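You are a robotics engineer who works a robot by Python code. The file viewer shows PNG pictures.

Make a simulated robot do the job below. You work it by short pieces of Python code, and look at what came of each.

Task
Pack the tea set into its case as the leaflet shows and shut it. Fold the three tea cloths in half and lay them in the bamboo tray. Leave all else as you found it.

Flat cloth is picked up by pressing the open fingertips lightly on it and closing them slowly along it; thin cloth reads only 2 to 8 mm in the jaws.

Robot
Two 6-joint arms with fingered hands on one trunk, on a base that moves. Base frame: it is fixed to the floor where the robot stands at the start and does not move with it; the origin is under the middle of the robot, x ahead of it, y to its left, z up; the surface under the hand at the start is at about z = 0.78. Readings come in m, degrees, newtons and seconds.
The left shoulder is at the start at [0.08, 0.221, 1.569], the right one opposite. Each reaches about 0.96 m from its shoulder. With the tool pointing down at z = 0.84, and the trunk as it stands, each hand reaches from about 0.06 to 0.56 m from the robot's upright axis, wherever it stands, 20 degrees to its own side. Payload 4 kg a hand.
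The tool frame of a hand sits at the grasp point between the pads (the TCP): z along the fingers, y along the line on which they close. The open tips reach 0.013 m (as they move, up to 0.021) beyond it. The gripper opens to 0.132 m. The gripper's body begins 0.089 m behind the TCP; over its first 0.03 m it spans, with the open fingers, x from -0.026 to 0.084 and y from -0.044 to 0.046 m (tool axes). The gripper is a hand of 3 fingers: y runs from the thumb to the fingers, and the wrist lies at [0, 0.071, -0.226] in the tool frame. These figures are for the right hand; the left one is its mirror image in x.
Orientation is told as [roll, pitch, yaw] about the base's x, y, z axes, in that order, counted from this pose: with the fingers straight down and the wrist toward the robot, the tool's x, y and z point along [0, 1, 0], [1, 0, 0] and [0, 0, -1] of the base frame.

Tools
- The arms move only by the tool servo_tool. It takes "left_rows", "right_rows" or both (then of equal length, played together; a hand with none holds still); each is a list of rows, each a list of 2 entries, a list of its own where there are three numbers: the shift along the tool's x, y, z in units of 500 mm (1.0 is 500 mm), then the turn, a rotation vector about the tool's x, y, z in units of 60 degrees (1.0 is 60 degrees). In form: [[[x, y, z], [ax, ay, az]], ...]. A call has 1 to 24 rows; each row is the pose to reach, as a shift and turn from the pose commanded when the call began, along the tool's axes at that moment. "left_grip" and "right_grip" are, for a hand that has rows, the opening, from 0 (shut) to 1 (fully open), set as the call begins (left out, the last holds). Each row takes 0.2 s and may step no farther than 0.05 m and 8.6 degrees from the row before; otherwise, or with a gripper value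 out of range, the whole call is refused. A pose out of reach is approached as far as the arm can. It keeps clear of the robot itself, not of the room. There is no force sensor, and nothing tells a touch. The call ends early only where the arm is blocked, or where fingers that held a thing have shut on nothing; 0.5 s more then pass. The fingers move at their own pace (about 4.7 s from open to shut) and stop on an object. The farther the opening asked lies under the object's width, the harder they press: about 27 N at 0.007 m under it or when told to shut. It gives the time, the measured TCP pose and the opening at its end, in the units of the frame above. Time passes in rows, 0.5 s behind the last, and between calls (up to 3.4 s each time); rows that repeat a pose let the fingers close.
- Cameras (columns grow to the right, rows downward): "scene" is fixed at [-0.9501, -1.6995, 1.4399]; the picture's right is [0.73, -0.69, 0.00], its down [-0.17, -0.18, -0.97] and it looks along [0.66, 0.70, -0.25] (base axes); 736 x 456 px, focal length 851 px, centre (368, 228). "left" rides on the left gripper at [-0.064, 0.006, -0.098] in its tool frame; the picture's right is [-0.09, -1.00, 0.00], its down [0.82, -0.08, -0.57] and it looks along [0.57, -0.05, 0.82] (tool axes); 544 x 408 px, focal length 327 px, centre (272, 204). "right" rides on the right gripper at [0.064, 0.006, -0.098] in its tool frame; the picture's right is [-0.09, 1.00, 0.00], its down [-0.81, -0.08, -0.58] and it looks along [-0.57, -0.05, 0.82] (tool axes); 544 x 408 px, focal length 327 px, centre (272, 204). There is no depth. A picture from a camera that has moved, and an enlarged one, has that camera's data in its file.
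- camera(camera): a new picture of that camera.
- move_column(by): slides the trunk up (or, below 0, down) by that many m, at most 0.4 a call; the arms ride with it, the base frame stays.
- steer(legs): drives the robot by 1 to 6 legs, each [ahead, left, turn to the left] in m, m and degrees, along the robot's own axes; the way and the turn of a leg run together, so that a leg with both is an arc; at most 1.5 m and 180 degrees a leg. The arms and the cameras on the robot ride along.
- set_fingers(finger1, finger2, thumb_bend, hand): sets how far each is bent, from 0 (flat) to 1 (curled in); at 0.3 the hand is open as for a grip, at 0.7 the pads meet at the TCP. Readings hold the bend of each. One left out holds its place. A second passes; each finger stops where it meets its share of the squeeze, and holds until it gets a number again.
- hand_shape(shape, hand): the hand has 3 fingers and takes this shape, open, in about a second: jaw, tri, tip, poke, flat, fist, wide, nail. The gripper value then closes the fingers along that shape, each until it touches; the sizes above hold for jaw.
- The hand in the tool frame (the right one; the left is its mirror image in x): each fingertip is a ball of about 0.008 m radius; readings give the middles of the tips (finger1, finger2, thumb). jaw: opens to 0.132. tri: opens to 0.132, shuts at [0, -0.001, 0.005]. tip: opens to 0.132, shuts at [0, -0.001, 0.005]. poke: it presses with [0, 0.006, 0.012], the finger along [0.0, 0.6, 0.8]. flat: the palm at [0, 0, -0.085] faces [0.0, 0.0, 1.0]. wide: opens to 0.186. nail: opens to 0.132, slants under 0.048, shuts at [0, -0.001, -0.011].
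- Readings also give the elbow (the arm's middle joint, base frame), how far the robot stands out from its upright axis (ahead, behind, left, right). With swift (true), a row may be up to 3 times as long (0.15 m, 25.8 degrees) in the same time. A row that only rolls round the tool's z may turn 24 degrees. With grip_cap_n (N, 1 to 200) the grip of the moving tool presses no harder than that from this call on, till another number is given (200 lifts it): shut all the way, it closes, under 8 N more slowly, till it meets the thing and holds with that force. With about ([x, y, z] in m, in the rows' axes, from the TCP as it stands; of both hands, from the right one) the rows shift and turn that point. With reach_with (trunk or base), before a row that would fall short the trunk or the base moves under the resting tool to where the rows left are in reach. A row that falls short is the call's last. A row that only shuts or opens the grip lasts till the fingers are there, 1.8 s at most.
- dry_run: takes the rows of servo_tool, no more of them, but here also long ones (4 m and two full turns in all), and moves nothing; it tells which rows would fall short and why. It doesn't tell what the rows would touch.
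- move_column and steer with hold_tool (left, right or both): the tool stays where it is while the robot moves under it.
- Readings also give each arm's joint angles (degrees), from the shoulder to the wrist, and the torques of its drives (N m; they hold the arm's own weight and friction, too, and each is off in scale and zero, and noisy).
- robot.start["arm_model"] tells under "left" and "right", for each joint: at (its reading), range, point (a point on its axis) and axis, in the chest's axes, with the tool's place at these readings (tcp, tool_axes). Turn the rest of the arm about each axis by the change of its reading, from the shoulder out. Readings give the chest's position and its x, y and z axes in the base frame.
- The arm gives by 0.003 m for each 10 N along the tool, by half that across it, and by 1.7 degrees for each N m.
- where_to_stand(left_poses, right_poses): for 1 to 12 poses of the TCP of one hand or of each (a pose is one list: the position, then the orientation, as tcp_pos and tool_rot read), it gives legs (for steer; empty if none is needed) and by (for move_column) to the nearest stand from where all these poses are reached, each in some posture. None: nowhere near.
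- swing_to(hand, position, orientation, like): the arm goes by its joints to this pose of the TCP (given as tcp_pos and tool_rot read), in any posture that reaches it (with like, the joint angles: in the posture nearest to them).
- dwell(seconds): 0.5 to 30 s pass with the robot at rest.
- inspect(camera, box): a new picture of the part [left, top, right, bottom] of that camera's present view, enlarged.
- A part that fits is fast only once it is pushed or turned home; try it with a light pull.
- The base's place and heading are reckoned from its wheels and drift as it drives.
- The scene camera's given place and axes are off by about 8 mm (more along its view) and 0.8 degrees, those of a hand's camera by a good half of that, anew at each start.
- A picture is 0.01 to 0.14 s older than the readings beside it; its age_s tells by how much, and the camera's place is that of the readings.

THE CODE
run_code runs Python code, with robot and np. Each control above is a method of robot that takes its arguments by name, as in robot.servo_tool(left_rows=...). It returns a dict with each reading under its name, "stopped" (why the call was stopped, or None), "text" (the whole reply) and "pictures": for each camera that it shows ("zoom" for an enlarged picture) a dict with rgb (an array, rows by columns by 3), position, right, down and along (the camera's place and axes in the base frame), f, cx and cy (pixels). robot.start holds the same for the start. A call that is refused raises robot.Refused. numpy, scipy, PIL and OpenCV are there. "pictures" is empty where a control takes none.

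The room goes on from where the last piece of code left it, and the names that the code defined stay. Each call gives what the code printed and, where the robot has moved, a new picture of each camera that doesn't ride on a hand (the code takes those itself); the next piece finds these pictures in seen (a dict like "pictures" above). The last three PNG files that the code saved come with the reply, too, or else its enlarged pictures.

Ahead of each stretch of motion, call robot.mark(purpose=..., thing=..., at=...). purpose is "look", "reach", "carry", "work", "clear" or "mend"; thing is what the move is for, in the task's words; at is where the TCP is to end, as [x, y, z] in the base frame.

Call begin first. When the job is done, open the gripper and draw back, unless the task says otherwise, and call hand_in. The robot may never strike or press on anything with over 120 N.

Request:
begin()

```text
The code runs in /workdir/runs/start0.
t: 0.0
left_tcp_pos: [0.4909, -0.0176, 0.9124]
left_tool_rot: [0.1, 0.1, 0.0]
left_width: 0.1318
left_shape: jaw
left_bend: [0.3, 0.3, 0.3]
left_fingertips: [[-0.0125, 0.0737, 0.0048], [0.0125, 0.0739, 0.0056], [0.0002, -0.0749, 0.005]]
left_joint angles: [-26.3, 28.2, 0.0, 48.3, 17.9, -112.4, 27.8]
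left_joint torques: [1.74, 22.0, -0.68, 8.17, 0.41, -0.43, 0.13]
left_elbow: [0.269, 0.127, 1.256]
right_tcp_pos: [0.373, -0.569, 0.9437]
right_tool_rot: [0.1, 0.0, -0.1]
right_width: 0.1318
right_shape: jaw
right_bend: [0.3, 0.3, 0.3]
right_fingertips: [[0.0124, 0.0743, 0.0043], [-0.0126, 0.0748, 0.0052], [0.0004, -0.0749, 0.0036]]
right_joint angles: [43.9, 19.5, 0.0, 67.4, -29.3, -114.9, -49.6]
right_joint torques: [1.05, 15.71, -0.25, 6.46, -0.19, -0.28, -0.18]
right_elbow: [0.196, -0.332, 1.228]
trunk travel left (down, up): [-0.821, 0.019]
robot x, y, heading: [-0.0027, 0.0023, -0.1]
stands out: [0.63, 0.29, 0.31, 0.62]
chest position: [0.0039, -0.0023, 1.5684]
chest axes: [[1.0, 0.0, -0.0025], [0.0, 1.0, 0.0015], [0.0025, -0.0015, 1.0]]
at 0 s; pictures: scene
```

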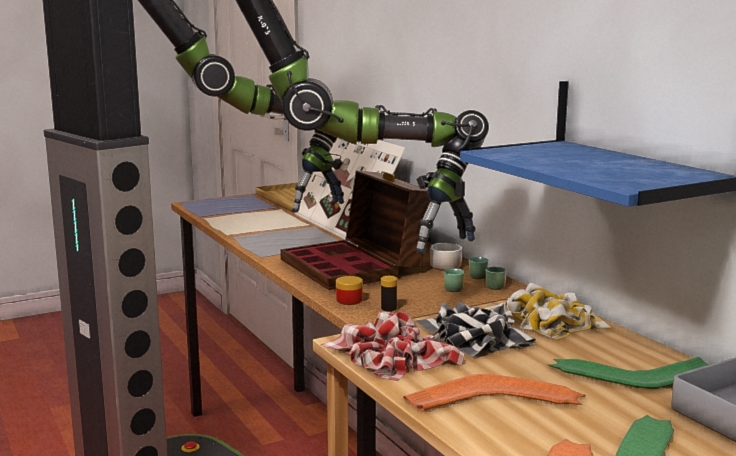

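```python
from PIL import Image
import json
def save(p,name,scale=1):
    im=Image.fromarray(np.asarray(p['rgb']).astype('uint8'))
    if scale!=1: im=im.resize((int(im.width*scale),int(im.height*scale)),Image.LANCZOS)
    im.save(name)
print(robot.start.keys())
print(robot.start['arm_model'])
L0=robot.camera(camera='left'); R0=robot.camera(camera='right')
print(L0['text'])
l0=L0['pictures']['left']; r0=R0['pictures']['right']
save(l0,'l0.png',2); save(r0,'r0.png',2)
z=robot.inspect(camera='scene',box=[160,120,540,330])
save(z['pictures']['zoom'],'z0.png')
for k,v in z['pictures']['zoom'].items():
    if k!='rgb': print(k,v)
print(z['pictures']['zoom']['rgb'].shape)
```

```text
dict_keys(['stopped', 'text', 't', 'left_tcp_pos', 'left_tool_rot', 'left_width', 'left_shape', 'left_bend', 'left_fingertips', 'left_joint angles', 'left_joint torques', 'left_elbow', 'right_tcp_pos', 'right_tool_rot', 'right_width', 'right_shape', 'right_bend', 'right_fingertips', 'right_joint angles', 'right_joint torques', 'right_elbow', 'trunk travel left (down, up)', 'robot x, y, heading', 'stands out', 'chest position', 'chest axes', 'pictures', 'arm_model'])
{'left': {'at': [-26.33, 28.19, 0.0, 48.34, 17.93, -112.37, 27.78], 'range': [[-107.0, 107.0], [-66.0, 124.0], [0.0, 0.0], [2.0, 147.0], [-164.0, 164.0], [-115.0, 115.0], [-172.0, 172.0]], 'point': [[0.0759, 0.2233, 0.1036], [0.0761, 0.2232, 0.0], [0.124, 0.1994, -0.099], [0.2657, 0.1293, -0.312], [0.3533, 0.0859, -0.3741], [0.5562, -0.0145, -0.4276], [0.5114, -0.0146, -0.4814]], 'axis': [[-0.0025, 0.0015, 1.0], [-0.4435, -0.8963, 0.0002], [0.0, 0.0, 0.0], [-0.4435, -0.8963, 0.0002], [-0.8722, 0.4316, 0.23], [-0.3584, -0.8841, 0.2999], [0.6397, 0.0014, 0.7686]], 'slides': [False, False, False, False, False, False, False], 'tcp': [0.4864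, -0.0149, -0.6535], 'tool_axes': [[0.0002, 1.0, -0.002], [1.0, -0.0002, 0.0041], [0.0041, -0.002, -1.0]]}, 'right': {'at': [43.85, 19.51, 0.0, 67.38, -29.29, -114.86, -49.58], 'range': [[-107.0, 107.0], [-66.0, 124.0], [0.0, 0.0], [2.0, 147.0], [-164.0, 164.0], [-115.0, 115.0], [-172.0, 172.0]], 'point': [[0.0759, -0.2183, 0.1043], [0.0761, -0.2185, 0.0007], [0.1035, -0.2447, -0.1053], [0.1931, -0.3306, -0.3397], [0.2705, -0.4049, -0.3832], [0.438, -0.5658, -0.3951], [0.3933, -0.5659, -0.449]], 'axis': [[0.0025, -0.0015, -1.0], [-0.6928, -0.7211, -0.0006], [0.0, 0.0, 0.0], [-0.6928, -0.7211, -0.0006], [0.7202, -0.6919, -0.0513], [-0.5863, -0.6466, 0.488], [-0.6392, -0.0007, -0.769]], 'slides': [False, False, False, False, False, False, False], 'tcp': [0.3684, -0.5662, -0.6211], 'tool_axes': [[0.0013, 1.0, -0.002], [1.0, -0.0013, 0.0046], [0.0046, -0.0021, -1.0]]}}
taken
position [-0.9501 -1.6995  1.4399]
right [ 0.7269 -0.6867  0.    ]
down [-0.1738 -0.184  -0.9674]
along [ 0.6643  0.7033 -0.2532]
f 1648.1
cx 402.9
cy 233.8
age_s 0.018
(456, 736, 3)
at 0 s; pictures: l0.png, r0.png, z0.png
```

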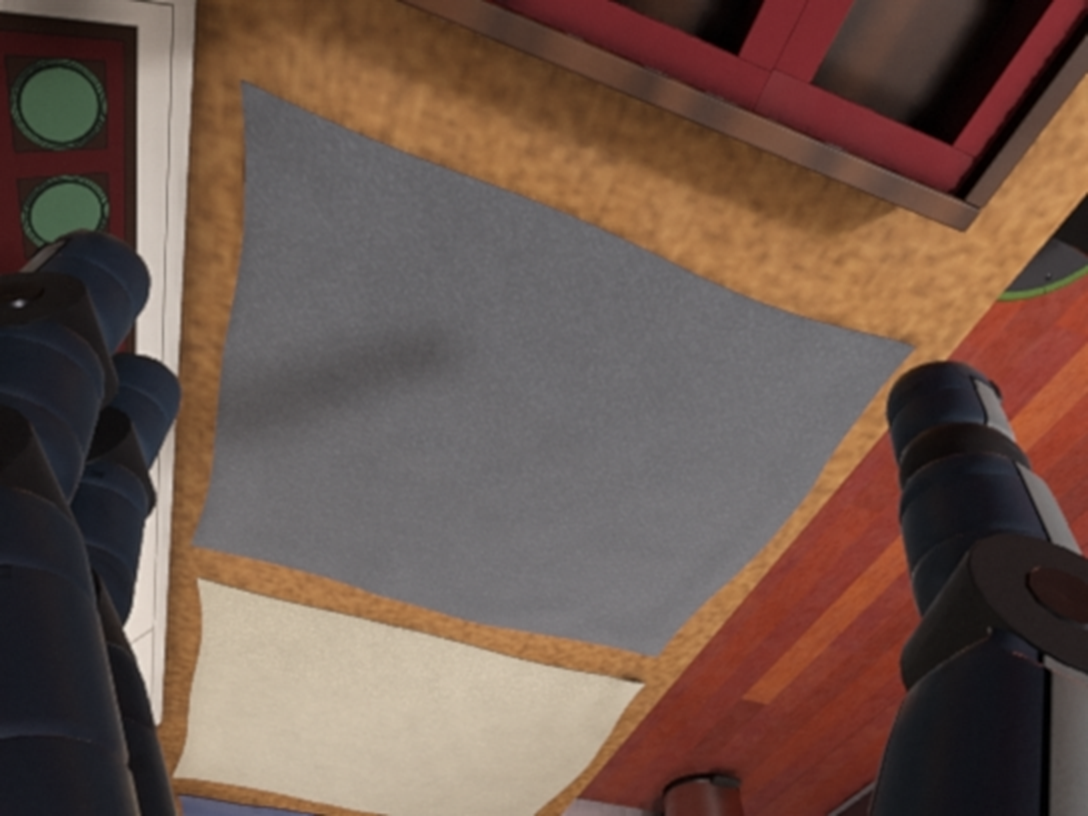

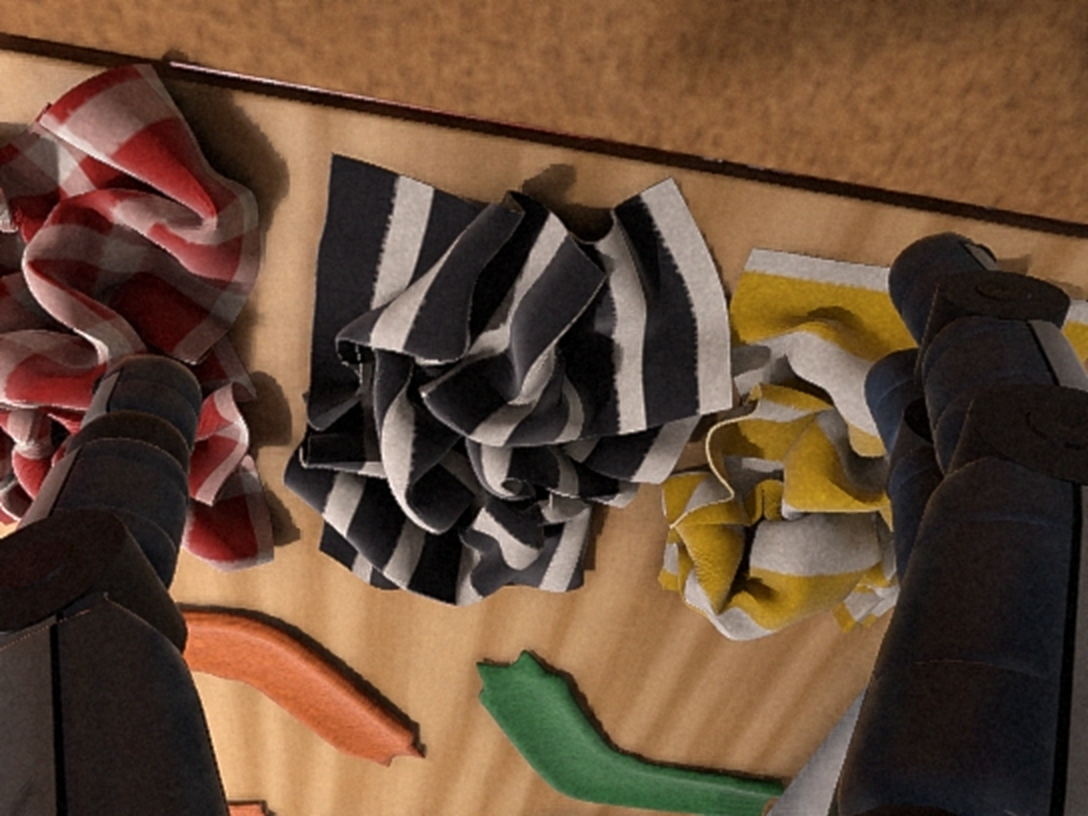

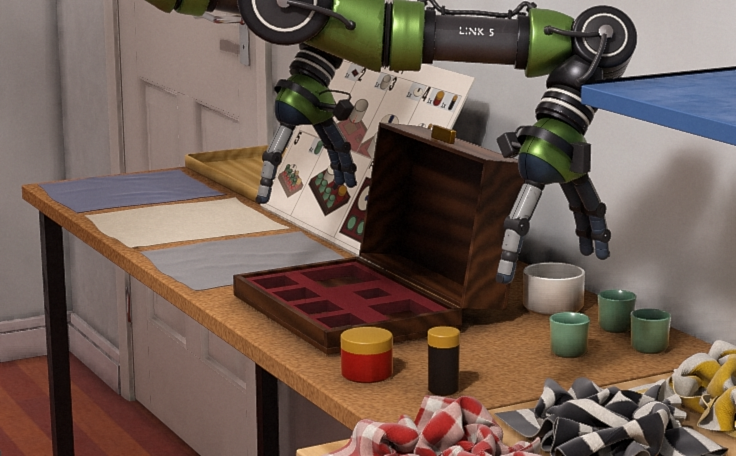

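```python
zs={}
for n,b in dict(leaf=[285,130,415,235],case=[270,205,440,310],cups=[410,220,530,305]).items():
    z=robot.inspect(camera='scene',box=b)['pictures']['zoom']; zs[n]=z
    save(z,f'z_{n}.png',1.6)
    print(n,z['rgb'].shape,z['f'],z['cx'],z['cy'])
print({k:v for k,v in l0.items() if k!='rgb'})
print({k:v for k,v in r0.items() if k!='rgb'})
```

```text
leaf (456, 736, 3) 3695.4 446.2 425.6
case (456, 736, 3) 3683.9 424.3 100.3
cups (456, 736, 3) 4564.9 -179.2 42.9
{'position': array([ 0.4971, -0.0824,  1.0101]), 'right': array([-9.957e-01, -9.210e-02, -6.000e-04]), 'down': array([-0.0756,  0.8149,  0.5746]), 'along': array([-0.0524,  0.5722, -0.8184]), 'f': 327.3, 'cx': 272.0, 'cy': 204.0, 'age_s': 0.035}
{'position': array([ 0.3784, -0.5049,  1.0412]), 'right': array([ 0.9956, -0.0945,  0.0015]), 'down': array([-0.0781, -0.8141,  0.5755]), 'along': array([-0.0532, -0.573 , -0.8179]), 'f': 327.3, 'cx': 272.0, 'cy': 204.0, 'age_s': 0.046}
at 0 s; pictures: z_leaf.png, z_case.png, z_cups.png
```

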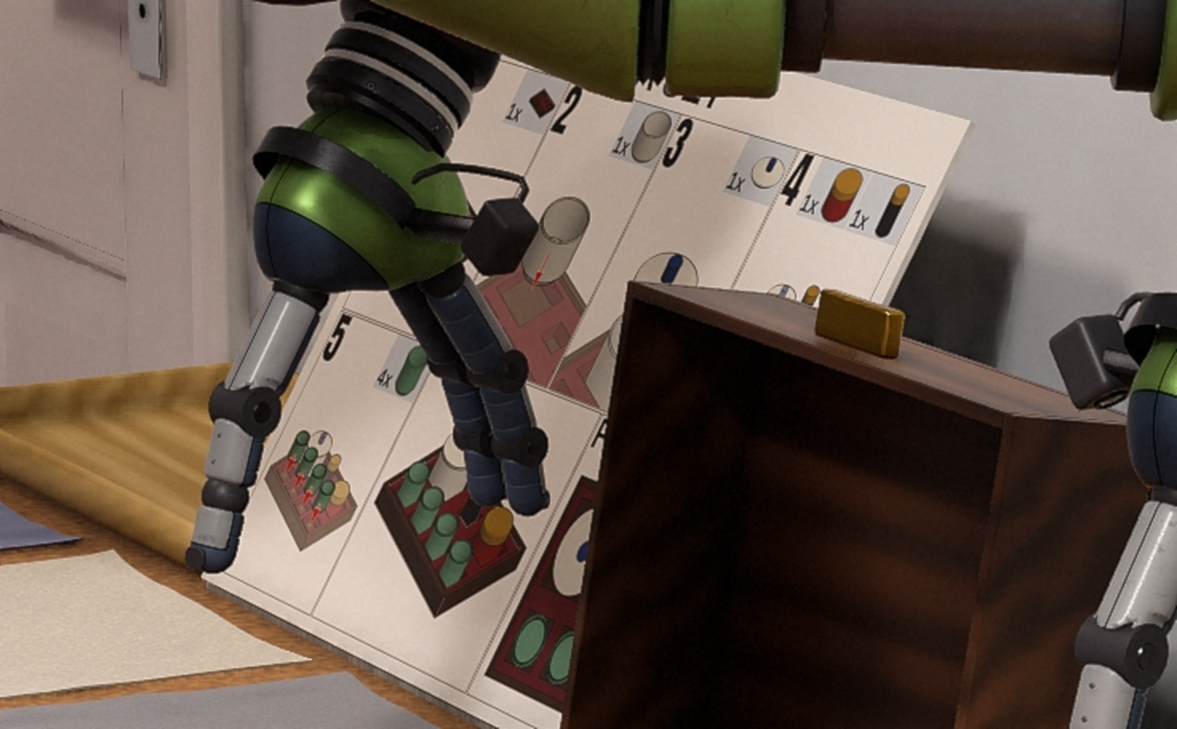

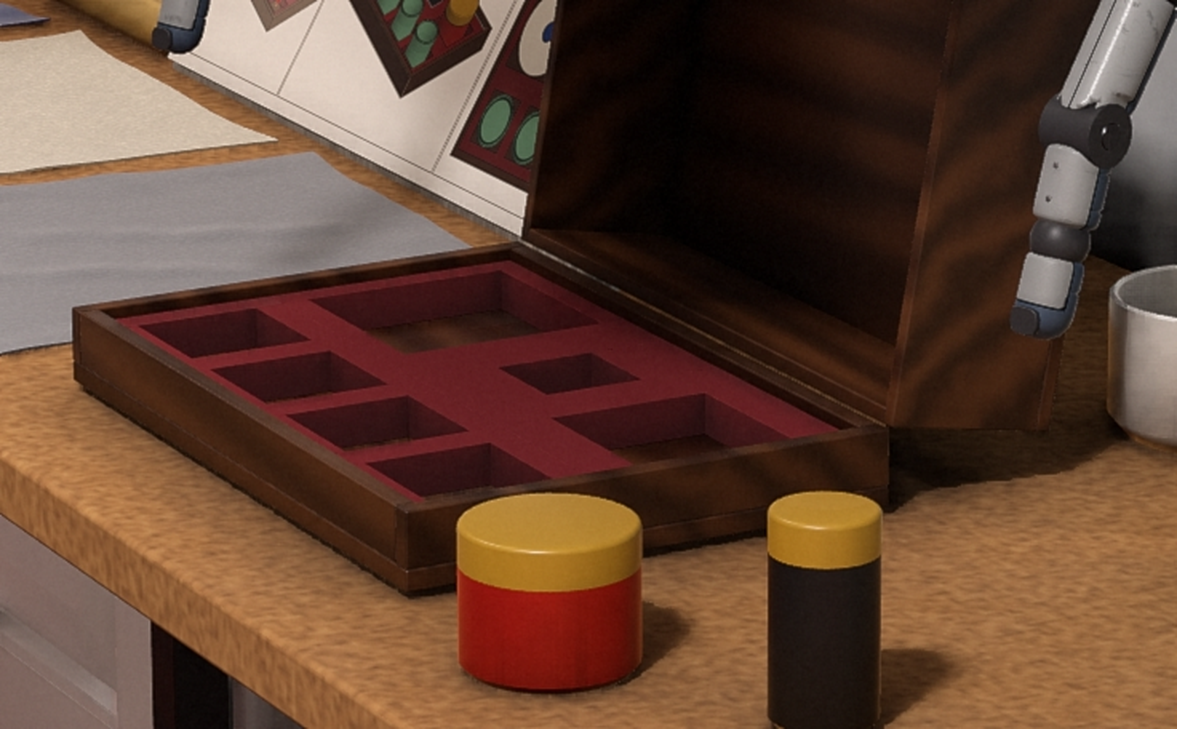

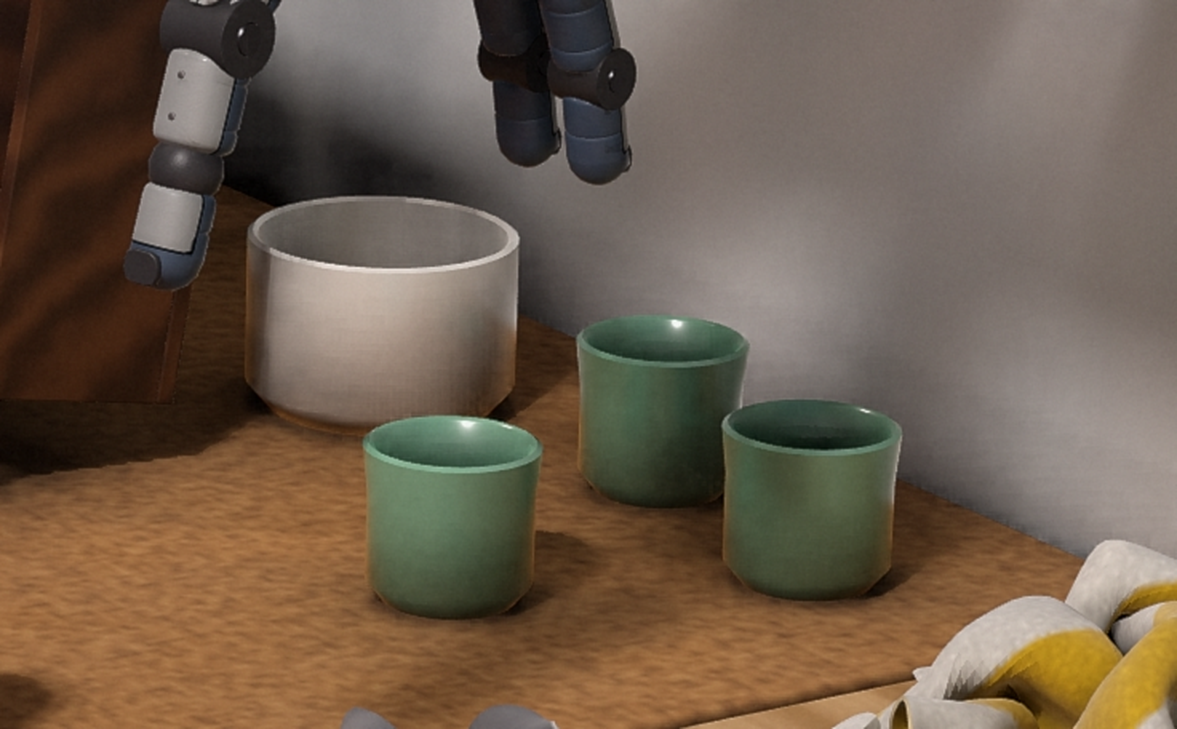

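```python
from scipy.spatial.transform import Rotation as Rot
def ray(p,u,v,s=1):
    u=u/s;v=v/s
    d=np.array(p['along'])+np.array(p['right'])*(u-p['cx'])/p['f']+np.array(p['down'])*(v-p['cy'])/p['f']
    return np.array(p['position']),d/np.linalg.norm(d)
def onz(p,u,v,z,s=1):
    o,d=ray(p,u,v,s); return o+d*(z-o[2])/d[2]
def proj(p,X,s=1):
    X=np.asarray(X,float)-np.array(p['position'])
    a=X@np.array(p['along'])
    return np.stack([(p['cx']+p['f']*(X@np.array(p['right']))/a)*s,(p['cy']+p['f']*(X@np.array(p['down']))/a)*s],-1)
def tri(*rs):
    A=np.zeros((3,3));b=np.zeros(3)
    for o,d in rs:
        M=np.eye(3)-np.outer(d,d);A+=M;b+=M@o
    X=np.linalg.solve(A,b)
    return X,[float(np.linalg.norm(np.cross(X-o,d))) for o,d in rs]
np.set_printoptions(precision=4,suppress=True,linewidth=150)
S0=robot.start['pictures']['scene']
z0=robot.inspect(camera='scene',box=[160,120,540,330])['pictures']['zoom']
print('grey cloth corner near-right', tri(ray(l0,912,345,2),ray(z0,197,290)))
print('grey cloth corner far-left', tri(ray(l0,195,546,2),ray(zs['case'],318,152,1.6)))
print('cream far-right', tri(ray(l0,198,578,2),ray(zs['case'],276,140,1.6)))
print('cream near-right', tri(ray(l0,644,683,2),ray(z0,131,247)))
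print('case front left top corner', tri(ray(l0,968,229,2),ray(zs['case'],74,308,1.6)))
for n,(u,v) in dict(fl=(76,381),fr=(410,596),br=(888,507),red=(550,660),).items():
    print(n,onz(zs['case'],u,v,0.78,1.6))
for n,(u,v) in dict(pot=(380,395),c1=(451,592),c2=(660,482),c3=(808,575)).items():
    print(n,onz(zs['cups'],u,v,0.78,1.6))
for n,(u,v) in dict(black=(443,388),tblNL=(22,186),tblNR=(350,428),blue1=(40,184),blue2=(180,171),blue3=(222,194),blue4=(80,212),cream1=(86,215),cream2=(236,197),tray1=(187,167),leaf=(258,210)).items():
    print(n,onz(z0,u,v,0.78))
for n,(u,v) in dict(g1=(243,81),g2=(912,345),g3=(657,655),g4=(195,546),c1=(198,578),c2=(644,683),c4=(176,777)).items():
    print(n,onz(l0,u,v,0.78,2))
for n,b in dict(left=[160,170,320,265],shelf=[440,70,736,230],floor=[140,300,420,456]).items():
    z=robot.inspect(camera='scene',box=b)['pictures']['zoom']; zs[n]=z
    save(z,f'z_{n}.png',1.6)
```

```text
grey cloth corner near-right (array([0.3289, 0.0442, 0.7887]), [0.01603452877180894, 0.016034528771808804])
grey cloth corner far-left (array([0.6304, 0.1765, 0.7974]), [0.016582149500648596, 0.016582149500648322])
cream far-right (array([0.6368, 0.2093, 0.7933]), [0.019287347868418313, 0.01928734786841842])
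cream near-right (array([0.3934, 0.3023, 0.7826]), [0.016734665786398963, 0.016734665786399063])
case front left top corner (array([ 0.3496, -0.0131,  0.8191]), [0.016023232547054934, 0.016023232547054917])
fl [0.3803 0.0487 0.78  ]
fr [ 0.3066 -0.234   0.78  ]
br [ 0.4968 -0.2776  0.78  ]
red [ 0.2975 -0.316   0.78  ]
pot [ 0.6592 -0.2917  0.78  ]
c1 [ 0.5339 -0.4294  0.78  ]
c2 [ 0.6542 -0.4055  0.78  ]
c3 [ 0.6183 -0.4887  0.78  ]
black [ 0.328  -0.4144  0.78  ]
tblNL [0.5194 0.8427 0.78  ]
tblNR [ 0.165  -0.4349  0.78  ]
blue1 [0.5511 0.8346 0.78  ]
blue2 [0.7966 0.7505 0.78  ]
blue3 [0.7402 0.5489 0.78  ]
blue4 [0.4888 0.607  0.78  ]
cream1 [0.4846 0.5825 0.78  ]
cream2 [0.744  0.5143 0.78  ]
tray1 [0.8265 0.7697 0.78  ]
leaf [0.713  0.4144 0.78  ]
g1 [ 0.5894 -0.0392  0.78  ]
g2 [0.3379 0.034  0.78  ]
g3 [0.4004 0.2479 0.78  ]
g4 [0.6498 0.1794 0.78  ]
c1 [0.6534 0.204  0.78  ]
c2 [0.4029 0.2766 0.78  ]
c4 [0.7135 0.422  0.78  ]
at 0 s; pictures: z_left.png, z_shelf.png, z_floor.png
```

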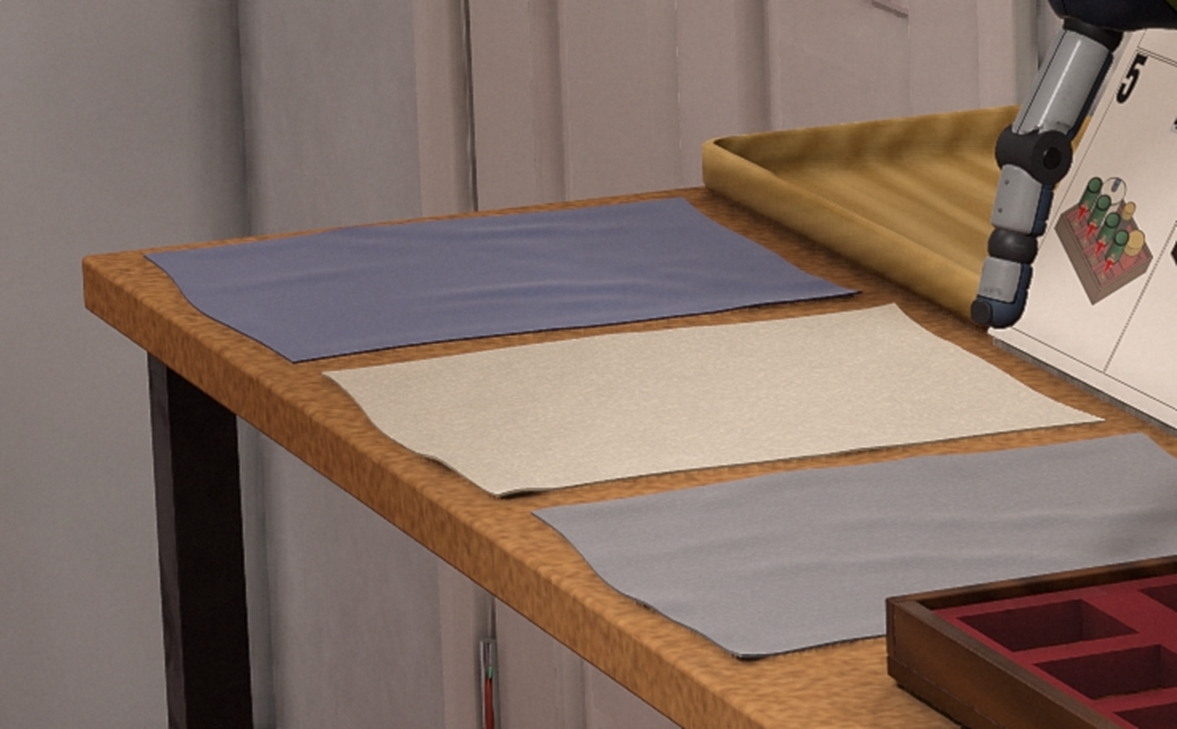

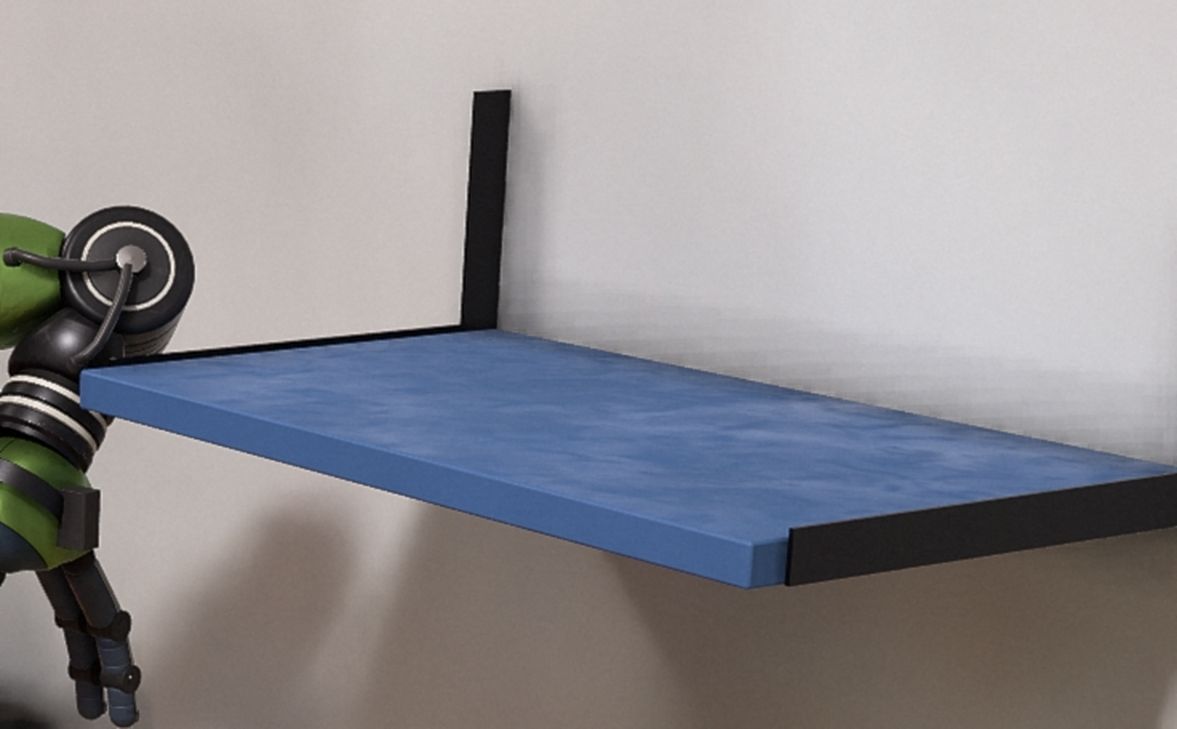

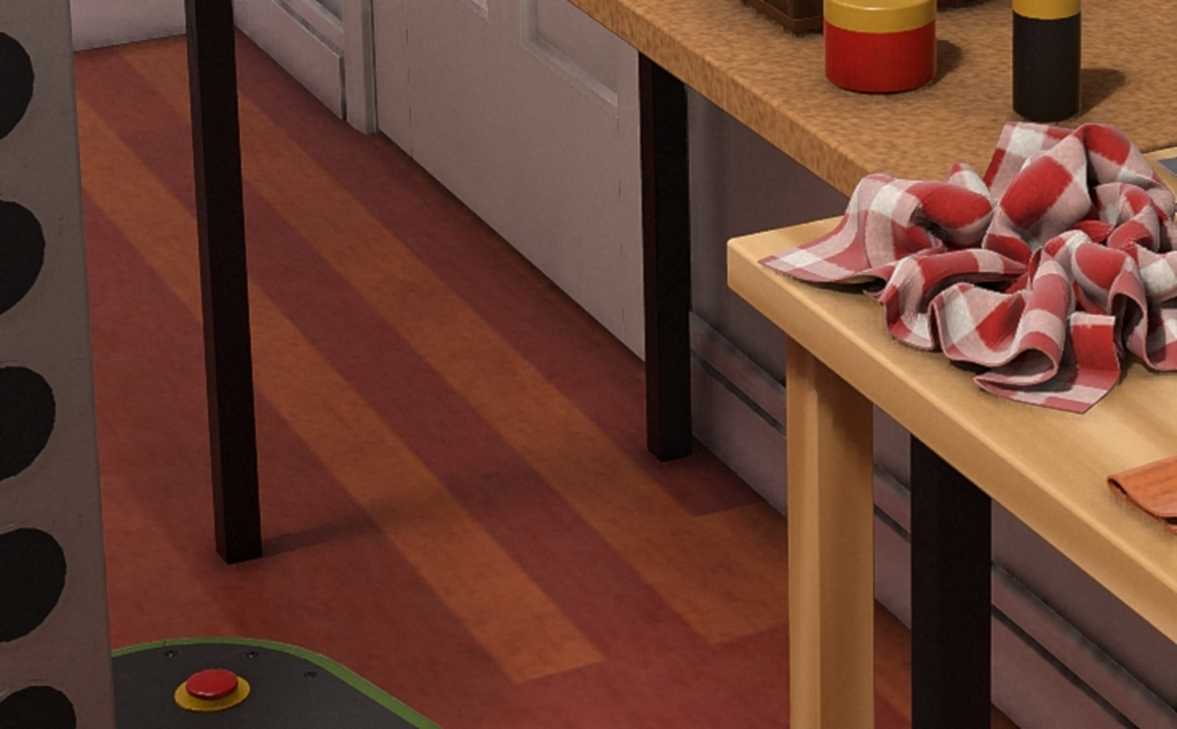

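```python
from scipy.optimize import least_squares
R_BASE=np.array([[0,1,0],[1,0,0],[0,0,-1.]]).T
def rpy2R(rpy): return Rot.from_euler('xyz',rpy,degrees=True).as_matrix()@R_BASE
def R2rpy(R): return Rot.from_matrix(R@R_BASE.T).as_euler('xyz',degrees=True)
def tips(st,h):
    R=rpy2R(st[h+'_tool_rot']); return np.array(st[h+'_tcp_pos'])+np.array(st[h+'_fingertips'])@R.T
st=robot.start
tl=tips(st,'left');tr=tips(st,'right')
print(proj(zs['leaf'],tl,1.6));print(proj(zs['cups'],tr,1.6))
for n,b in dict(lt=[288,185,350,220],rt=[410,225,485,270]).items():
    z=robot.inspect(camera='scene',box=b)['pictures']['zoom']; zs[n]=z
    save(z,f'z_{n}.png',1.6)
```

```text
[[598.0906 539.6464]
 [555.8354 530.8403]
 [283.243  596.1463]]
[[621.1408 190.5307]
 [698.937  213.2063]
 [258.1277 312.4551]]
at 0 s; pictures: z_lt.png, z_rt.png
```

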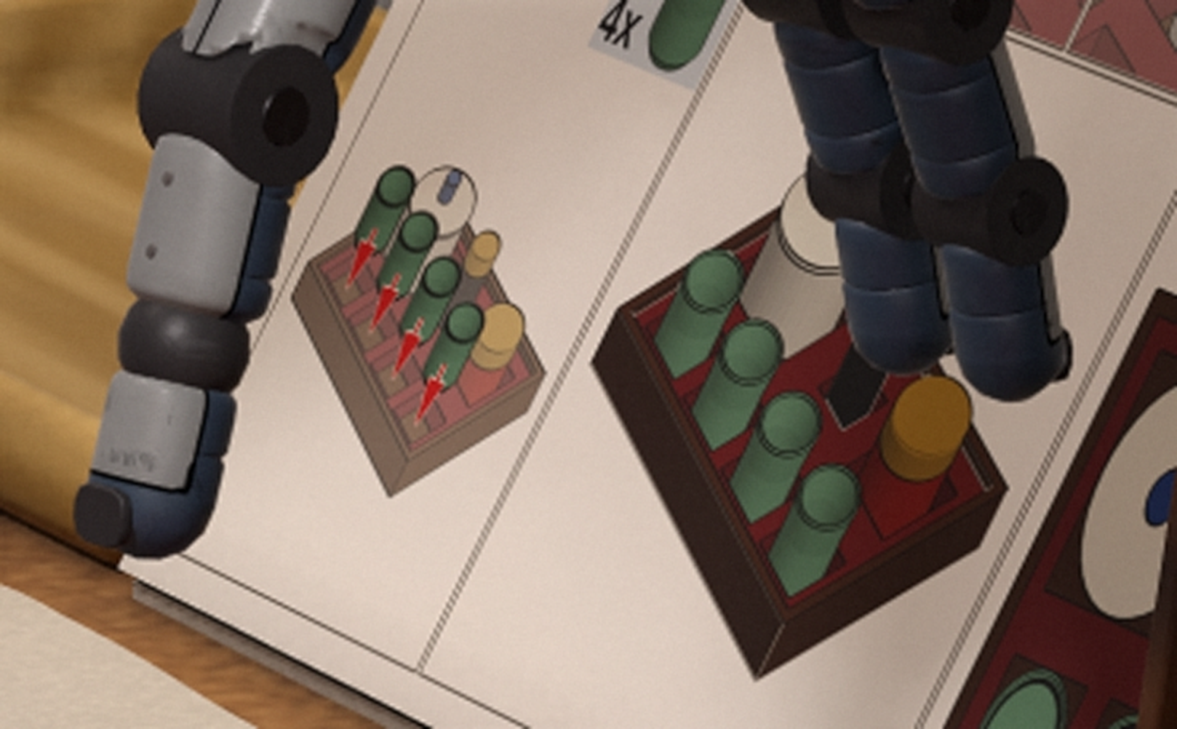

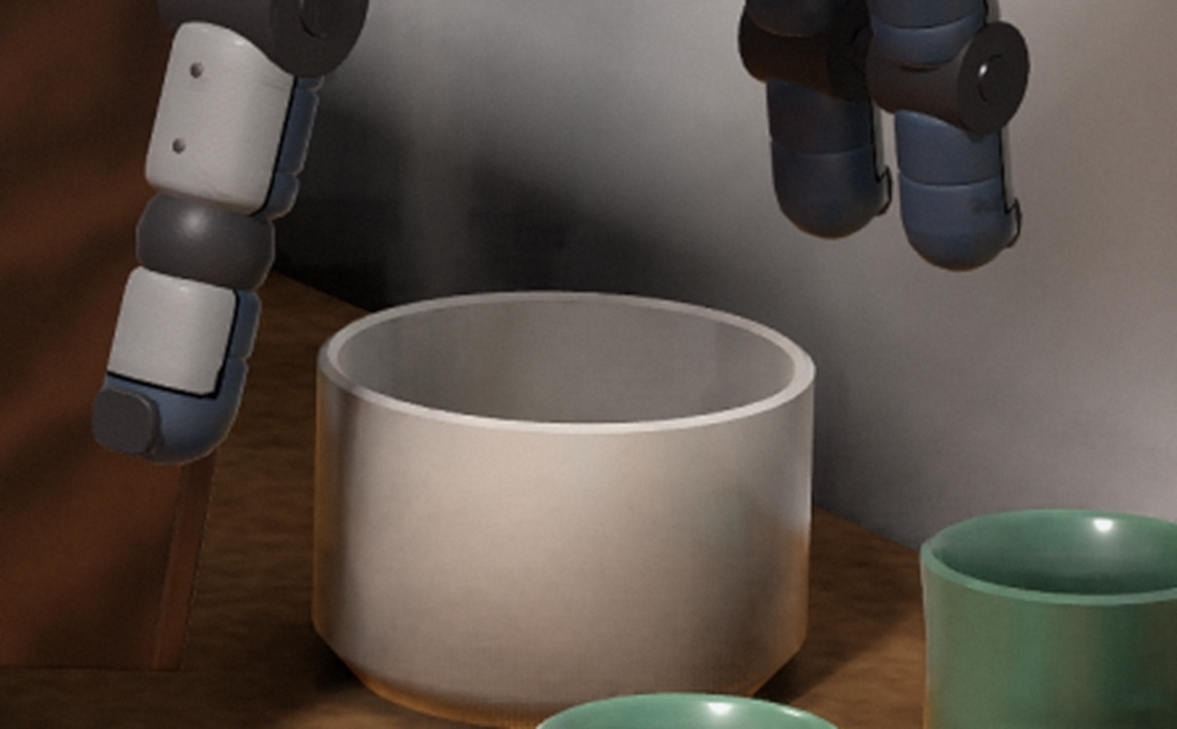

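```python
def corr_cam(p,x):
    q=dict(p); Rm=Rot.from_rotvec(x[:3]).as_matrix()
    for k in ('right','down','along'): q[k]=Rm@np.array(p[k])
    q['position']=np.array(p['position'])+x[3:6]
    return q
obs=[(zs['lt'],tl[2],(163,503)),(zs['lt'],tl[1],(901,322)),(zs['lt'],tl[0],(1009,348)),
     (zs['rt'],tr[2],(181,407)),(zs['rt'],tr[0],(828,183)),(zs['rt'],tr[1],(957,213))]
def res(x):
    r=[]
    for p,X,uv in obs:
        r+=list((proj(corr_cam(p,x),X,1.6)-uv)/(p['f']*1.6)*2.0/0.001)
    r+=list(x[:3]/np.radians(0.6))+list(x[3:]/0.008)
    return r
f=least_squares(res,np.zeros(6)); SC=f.x; print(np.degrees(SC[:3]),SC[3:],np.round(f.fun,1))
def C(p): return corr_cam(p,SC)
print('grey near-right', tri(ray(l0,912,345,2),ray(C(zs['left']),738,657,1.6)))
print('grey far-left', tri(ray(l0,195,546,2),ray(C(zs['left']),1143,432,1.6)))
print('grey near-left', tri(ray(l0,657,655,2),ray(C(zs['left']),532,513,1.6)))
print('cream far-right', tri(ray(l0,198,578,2),ray(C(zs['left']),1104,419,1.6)))
print('cream near-right', tri(ray(l0,644,683,2),ray(C(zs['left']),497,495,1.6)))
print('cream far-left', tri(ray(l0,176,777,2),ray(C(zs['left']),892,304,1.6)))
print('case front left top corner', tri(ray(l0,968,229,2),ray(C(zs['case']),74,308,1.6)))
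```

```text
[-0.3279  0.3317 -0.6569] [-0.007  -0.0098  0.005 ] [-0.8  0.1 -0.3  0.2  0.6 -0.1 -1.6 -0.6  0.2 -0.6  1.9  1.  -0.5  0.6 -1.1 -0.9 -1.2  0.6]
grey near-right (array([0.3359, 0.0361, 0.7807]), [0.002676629688797045, 0.0026766296887969204])
grey far-left (array([0.6499, 0.1811, 0.7793]), [0.0007987985817139748, 0.0007987985817138652])
grey near-left (array([0.3985, 0.2534, 0.7783]), [0.0018175760770808614, 0.0018175760770812442])
cream far-right (array([0.6538, 0.2086, 0.7782]), [0.0020729237381071123, 0.002072923738106997])
cream near-right (array([0.4014, 0.281 , 0.7794]), [0.0019145002954282333, 0.0019145002954283354])
cream far-left (array([0.7165, 0.4302, 0.7772]), [0.0008822536546298481, 0.000882253654629806])
case front left top corner (array([ 0.3581, -0.0223,  0.8114]), [0.001366145766759449, 0.0013661457667593954])
at 0 s; pictures: none, as the robot has not moved
```

```python
ZT=0.779
zc=C(zs['case']); zu=C(zs['cups']); zl=C(zs['left']); zz=C(z0); zf=C(zs['leaf'])
a=onz(zl,83,258,ZT,1.6); b=onz(zc,0,455,ZT,1.6); c=onz(zc,375,728,ZT,1.6)
print('table edge',a,b,c,np.degrees(np.arctan2(*(a-c)[[1,0]])))
TH=np.arctan2(*(a-c)[[1,0]])-np.pi/2
def toT(X):
    X=np.array(X,float); c,s=np.cos(TH),np.sin(TH); Y=X.copy(); Y[...,0]=c*X[...,0]+s*X[...,1]; Y[...,1]=-s*X[...,0]+c*X[...,1]; return Y
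def frT(X):
    X=np.array(X,float); c,s=np.cos(TH),np.sin(TH); Y=X.copy(); Y[...,0]=c*X[...,0]-s*X[...,1]; Y[...,1]=s*X[...,0]+c*X[...,1]; return Y
def pr(n,X): print(f'{n:10s}',X,toT(X))
pr('tblNL',a)
for n,(u,v) in dict(fl=(76,381),fr=(410,596),br=(888,507)).items(): pr(n,onz(zc,u,v,ZT,1.6))
for n,(u,v) in dict(flt=(74,308),frt=(405,511),brt=(888,428),blt=(520,241)).items(): pr(n,onz(zc,u,v,0.812,1.6))
for n,(u,v) in dict(red=(550,657)).items(): pr(n,onz(zc,u,v,ZT,1.6))
pr('black',onz(zz,443,388,ZT))
for n,(u,v) in dict(pot=(380,398),c1=(451,594),c2=(660,485),c3=(808,577),wall1=(230,187),wall2=(1080,553)).items(): pr(n,onz(zu,u,v,ZT,1.6))
for n,(u,v) in dict(b1=(145,255),b2=(685,197),b3=(862,292),b4=(293,361),c1=(323,372),c2=(892,304),c3=(1104,419),c4=(497,495),g1=(532,513),g2=(1143,432),g4=(738,657),tray=(705,188),leaf=(993,338)).items(): pr(n,onz(zl,u,v,ZT,1.6))
pr('Ltcp',np.array(st['left_tcp_pos']));pr('Rtcp',np.array(st['right_tcp_pos']))
def onplaneT(p,u,v,ax,val,s=1):
    o,d=ray(p,u,v,s); o=toT(o); d=toT(d); return o+d*(val-o[ax])/d[ax]
vr=toT(onz(zc,888,507,ZT,1.6))[1]
for n,(u,v) in dict(lidtop_r=(486,163),lidback=(520,166),lidbackbot=(503,308)).items(): print(n,onplaneT(zz,u,v,1,vr))
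vl=toT(onz(zc,76,381,ZT,1.6))[1]
print('lidtop_l',onplaneT(zz,380,123,1,vl))
uw=toT(onz(zu,1080,553,ZT,1.6))[0]
p=onplaneT(C(zs['shelf']),497,330,0,uw,1.6);print('shelf back left',p, toT(onz(C(zs['shelf']),82,370,p[2],1.6)),toT(onz(C(zs['shelf']),750,543,p[2],1.6)))
```

```text
table edge [0.5025 0.7534 0.779 ] [ 0.2894 -0.0625  0.779 ] [ 0.2022 -0.3701  0.779 ] 75.03138092946162
tblNL      [0.5025 0.7534 0.779 ] [0.2909 0.8576 0.779 ]
fl         [ 0.3661 -0.0101  0.779 ] [0.3563 0.0848 0.779 ]
fr         [ 0.2943 -0.2828  0.779 ] [ 0.3573 -0.1972  0.779 ]
br         [ 0.4795 -0.3296  0.779 ] [ 0.5484 -0.1946  0.779 ]
flt        [ 0.3577 -0.021   0.812 ] [0.351  0.0721 0.812 ]
frt        [ 0.2882 -0.2877  0.812 ] [ 0.3528 -0.2035  0.812 ]
brt        [ 0.4713 -0.3372  0.812 ] [ 0.5424 -0.204   0.812 ]
blt        [ 0.5406 -0.07    0.812 ] [0.5403 0.072  0.812 ]
red        [ 0.2873 -0.3604  0.779 ] [ 0.3706 -0.2739  0.779 ]
black      [ 0.3151 -0.4591  0.779 ] [ 0.423  -0.3621  0.779 ]
pot        [ 0.6349 -0.349   0.779 ] [ 0.7035 -0.1732  0.779 ]
c1         [ 0.5144 -0.4794  0.779 ] [ 0.6208 -0.3302  0.779 ]
c2         [ 0.6305 -0.4593  0.779 ] [ 0.7277 -0.2809  0.779 ]
c3         [ 0.5966 -0.539   0.779 ] [ 0.7155 -0.3666  0.779 ]
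wall1      [ 0.7725 -0.1645  0.779 ] [0.7887 0.0406 0.779 ]
wall2      [ 0.6677 -0.5794  0.779 ] [ 0.7947 -0.3872  0.779 ]
b1         [0.5261 0.7388 0.779 ] [0.3174 0.8496 0.779 ]
b2         [0.7753 0.6631 0.779 ] [0.5777 0.8408 0.779 ]
b3         [0.7178 0.454  0.779 ] [0.5761 0.624  0.779 ]
b4         [0.4658 0.5253 0.779 ] [0.3144 0.6278 0.779 ]
c1         [0.4645 0.5004 0.779 ] [0.3195 0.6034 0.779 ]
c2         [0.7134 0.4271 0.779 ] [0.5789 0.5969 0.779 ]
c3         [0.6527 0.2102 0.779 ] [0.5763 0.3717 0.779 ]
c4         [0.4049 0.2878 0.779 ] [0.3169 0.3827 0.779 ]
g1         [0.3996 0.2566 0.779 ] [0.3198 0.3511 0.779 ]
g2         [0.6508 0.1833 0.779 ] [0.5814 0.3451 0.779 ]
g4         [0.3413 0.0467 0.779 ] [0.3176 0.1333 0.779 ]
tray       [0.7938 0.672  0.779 ] [0.5933 0.8542 0.779 ]
leaf       [0.7065 0.3481 0.779 ] [0.5926 0.5188 0.779 ]
Ltcp       [ 0.4909 -0.0176  0.9124] [0.4788 0.1098 0.9124]
Rtcp       [ 0.373  -0.569   0.9437] [ 0.5073 -0.4534  0.9437]
lidtop_r [ 0.5819 -0.1946  0.9936]
lidback [ 0.6325 -0.1946  0.9842]
lidbackbot [ 0.6106 -0.1946  0.7996]
lidtop_l [0.5822 0.0848 0.9956]
shelf back left [ 0.7947 -0.4885  1.1409] [ 0.5215 -0.4814  1.1409] [ 0.5253 -0.9407  1.1409]
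at 0 s; pictures: none, as the robot has not moved
```

```python
AM=robot.start['arm_model']
def rotm(ax,a):
    x,y,z=ax; c,s=np.cos(a),np.sin(a); C_=1-c
    return np.array([[c+x*x*C_,x*y*C_-z*s,x*z*C_+y*s],[y*x*C_+z*s,c+y*y*C_,y*z*C_-x*s],[z*x*C_-y*s,z*y*C_+x*s,c+z*z*C_]])
MOD={}
for h in AM:
    m=AM[h]; ax=np.array(m['axis']); n=np.linalg.norm(ax,axis=1); n[n==0]=1
    MOD[h]=dict(at=np.array(m['at']),ax=ax/n[:,None],pt=np.array(m['point']),tcp=np.array(m['tcp']),R=np.array(m['tool_axes']).T,rng=np.array(m['range']))
JI=[0,1,3,4,5,6]
def fk(h,q,ch):
    m=MOD[h]; R=ch[1].copy(); t=ch[0].copy(); P=[];A=[]
    for i in range(7):
        P.append(R@m['pt'][i]+t); A.append(R@m['ax'][i])
        if i==2: continue
        Ri=rotm(m['ax'][i],np.radians(q[i]-m['at'][i]))
        t=t+R@(m['pt'][i]-Ri@m['pt'][i]); R=R@Ri
    return R@m['tcp']+t,R@m['R'],np.array(P),np.array(A)
def chest(s): return (np.array(s['chest position']),np.array(s['chest axes']).T)
def ik(h,p,Rt,q0,ch,it=60,lim=True):
    q=np.array(q0,float); m=MOD[h]
    for k in range(it):
        x,R,P,A=fk(h,q,ch)
        e=np.r_[p-x,0.3*Rot.from_matrix(Rt@R.T).as_rotvec()]
        if np.linalg.norm(e)<2e-4: break
        J=np.array([np.r_[np.cross(A[i],x-P[i]),0.3*A[i]] for i in JI]).T
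        dq=np.linalg.solve(J.T@J+1e-4*np.eye(6),J.T@e)
        dq=np.degrees(dq); mx=np.abs(dq).max()
        if mx>15: dq*=15/mx
        q[JI]+=dq
        if lim: q=np.clip(q,m['rng'][:,0],m['rng'][:,1])
    return q,np.linalg.norm(e)
ch0=chest(st)
for h in ('left','right'):
    x,R,P,A=fk(h,st[h+'_joint angles'],ch0); print(x,R2rpy(R)); print(P); print('in tool',(P-x)@R)
THD=np.degrees(TH)
def RT(yaw,pitch=0,roll=0): return Rot.from_euler('z',THD,degrees=True).as_matrix()@rpy2R([roll,pitch,yaw])
for h in ('right','left'):
  for name,p in dict(pot=[0.70,-0.173,0.83],pocket=[0.48,0.02,0.83]).items():
    for sg in (1,-1):
        q=np.array(st[h+'_joint angles'])
        for yaw in range(0,181,30):
            q,e=ik(h,frT(p),RT(sg*yaw),q,ch0,lim=False); print(h,name,sg*yaw,np.round(q),round(e,4))
print(proj(C(S0),[[0,0,0.8],[0,0,1.4],[-0.1,0,0.8],[0.3,0,0.1]]))
```

```text
[ 0.4886 -0.0158  0.9136] [ 0.0344 -0.0512  0.0178]
[[ 0.0801  0.2208  1.6721]
 [ 0.08    0.2209  1.5685]
 [ 0.1277  0.1973  1.4694]
 [ 0.2689  0.1275  1.256 ]
 [ 0.3564  0.0843  1.1935]
 [ 0.5591 -0.0159  1.1393]
 [ 0.5142 -0.0159  1.0856]]
in tool [[ 0.2372 -0.4078 -0.7588]
 [ 0.2372 -0.408  -0.6552]
 [ 0.2135 -0.3604 -0.556 ]
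 [ 0.1436 -0.2194 -0.3425]
 [ 0.1003 -0.132  -0.28  ]
 [-0.      0.0707 -0.2256]
 [-0.      0.0257 -0.172 ]]
[ 0.3703 -0.5677  0.9456] [-0.0095 -0.0947 -0.1282]
[[ 0.0801 -0.2208  1.6722]
 [ 0.08   -0.2208  1.5686]
 [ 0.1071 -0.2469  1.4625]
 [ 0.196  -0.3325  1.2277]
 [ 0.2732 -0.4068  1.1839]
 [ 0.4406 -0.5678  1.1714]
 [ 0.3957 -0.5677  1.1176]]
in tool [[ 0.3462 -0.2898 -0.7272]
 [ 0.3462 -0.2901 -0.6236]
 [ 0.3202 -0.2631 -0.5174]
 [ 0.2348 -0.1744 -0.2824]
 [ 0.1607 -0.097  -0.2385]
 [ 0.      0.0706 -0.2257]
 [-0.      0.0257 -0.172 ]]
right pot 0 [ 13.  44.   0.  14.   1. -94.   1.] 0.0876
right pot 30 [ 10.  44.   0.  14. -15. -91. -21.] 0.0832
right pot 60 [  7.  43.   0.  14. -29. -82. -42.] 0.0693
right pot 90 [  6.  41.   0.  14. -41. -67. -61.] 0.0484
right pot 120 [  6.  39.   0.  14. -50. -49. -79.] 0.0251
right pot 150 [  9.  39.   0.  12. -55. -28. -99.] 0.0004
right pot 180 [  13.   46.    0.   -5.  -49.   -2. -129.] 0.0002
right pot 0 [ 13.  44.   0.  14.   1. -94.   1.] 0.0876
right pot -30 [ 16.  44.   0.  14.  17. -90.  23.] 0.0819
right pot -60 [ 19.  42.   0.  14.  31. -80.  44.] 0.0668
right pot -90 [ 20.  41.   0.  14.  42. -65.  63.] 0.0454
right pot -120 [ 19.  39.   0.  15.  50. -46.  82.] 0.0223
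right pot -150 [ 17.  35.   0.  19.  48. -27. 110.] 0.0001
right pot -180 [ 13.  30.   0.  29.  -4. -19. 186.] 0.0
right pocket 0 [ -12.   21.    0.   44.   17. -101.   25.] 0.0002
right pocket 30 [ -16.   24.    0.   40.    1. -104.    1.] 0.0
right pocket 60 [ -21.   22.    0.   43.  -16. -102.  -22.] 0.0
right pocket 90 [-24.  17.   0.  51. -30. -95. -46.] 0.0
right pocket 120 [-26.  10.   0.  60. -40. -82. -69.] 0.0
right pocket 150 [-26.   4.   0.  68. -42. -64. -92.] 0.0
right pocket 180 [ -23.   -1.    0.   74.  -34.  -45. -124.] 0.0002
right pocket 0 [ -12.   21.    0.   44.   17. -101.   25.] 0.0002
right pocket -30 [ -9.  16.   0.  52.  31. -94.  48.] 0.0
right pocket -60 [ -7.  10.   0.  61.  40. -80.  71.] 0.0
right pocket -90 [ -7.   3.   0.  69.  42. -62.  95.] 0.0
right pocket -120 [-11.  -1.   0.  74.  32. -43. 128.] 0.0
right pocket -150 [-17.  -3.   0.  76.  -2. -33. 183.] 0.0
right pocket -180 [-23.  -1.   0.  74. -34. -45. 236.] 0.0
left pot 0 [-43.  49.   0.  18.  15. -97.  26.] 0.2556
left pot 30 [-42.  49.   0.  18.  25. -87.  46.] 0.2413
left pot 60 [-41.  48.   0.  18.  33. -70.  71.] 0.2194
left pot 90 [-41.  47.   0.  18.  33. -48. 100.] 0.201
left pot 120 [-43.  46.   0.  18.  16. -28. 142.] 0.1882
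left pot 150 [-46.  45.   0.  18.  -0. -21. 180.] 0.1607
left pot 180 [-49.  45.   0.  18. -16. -27. 217.] 0.1905
left pot 0 [-43.  49.   0.  18.  15. -97.  26.] 0.2556
left pot -30 [ -45.   50.    0.   18.    2. -100.    4.] 0.2585
left pot -60 [-48.  50.   0.  18. -12. -98. -19.] 0.2562
left pot -90 [-50.  49.   0.  18. -24. -88. -44.] 0.243
left pot -120 [-51.  48.   0.  18. -33. -72. -69.] 0.2208
left pot -150 [-50.  47.   0.  18. -33. -50. -98.] 0.2016
left pot -180 [ -49.   46.    0.   18.  -17.  -29. -139.] 0.1898
left pocket 0 [-37.  39.   0.  18.  13. -94.  18.] 0.0452
left pocket 30 [-34.  38.   0.  18.  28. -85.  39.] 0.0315
left pocket 60 [-32.  37.   0.  18.  41. -71.  58.] 0.0097
left pocket 90 [-32.  25.   0.  37.  46. -59.  84.] 0.0001
left pocket 120 [-35.  18.   0.  50.  39. -42. 116.] 0.0
left pocket 150 [-39.  15.   0.  54.   8. -29. 169.] 0.0
left pocket 180 [-44.  16.   0.  52. -32. -36. 230.] 0.0001
left pocket 0 [-37.  39.   0.  18.  13. -94.  18.] 0.0452
left pocket -30 [-41.  39.   0.  18.  -3. -96.  -4.] 0.0487
left pocket -60 [-44.  39.   0.  18. -18. -92. -25.] 0.0416
left pocket -90 [-47.  38.   0.  18. -33. -81. -46.] 0.0248
left pocket -120 [-48.  37.   0.  17. -45. -64. -63.] 0.0001
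left pocket -150 [-47.  22.   0.  43. -45. -53. -94.] 0.0
left pocket -180 [ -44.   16.    0.   52.  -32.  -36. -130.] 0.0
[[155.0996 282.6683]
 [136.9149  19.5353]
 [116.     292.5718]
 [266.5747 495.8704]]
at 0 s; pictures: none, as the robot has not moved
```

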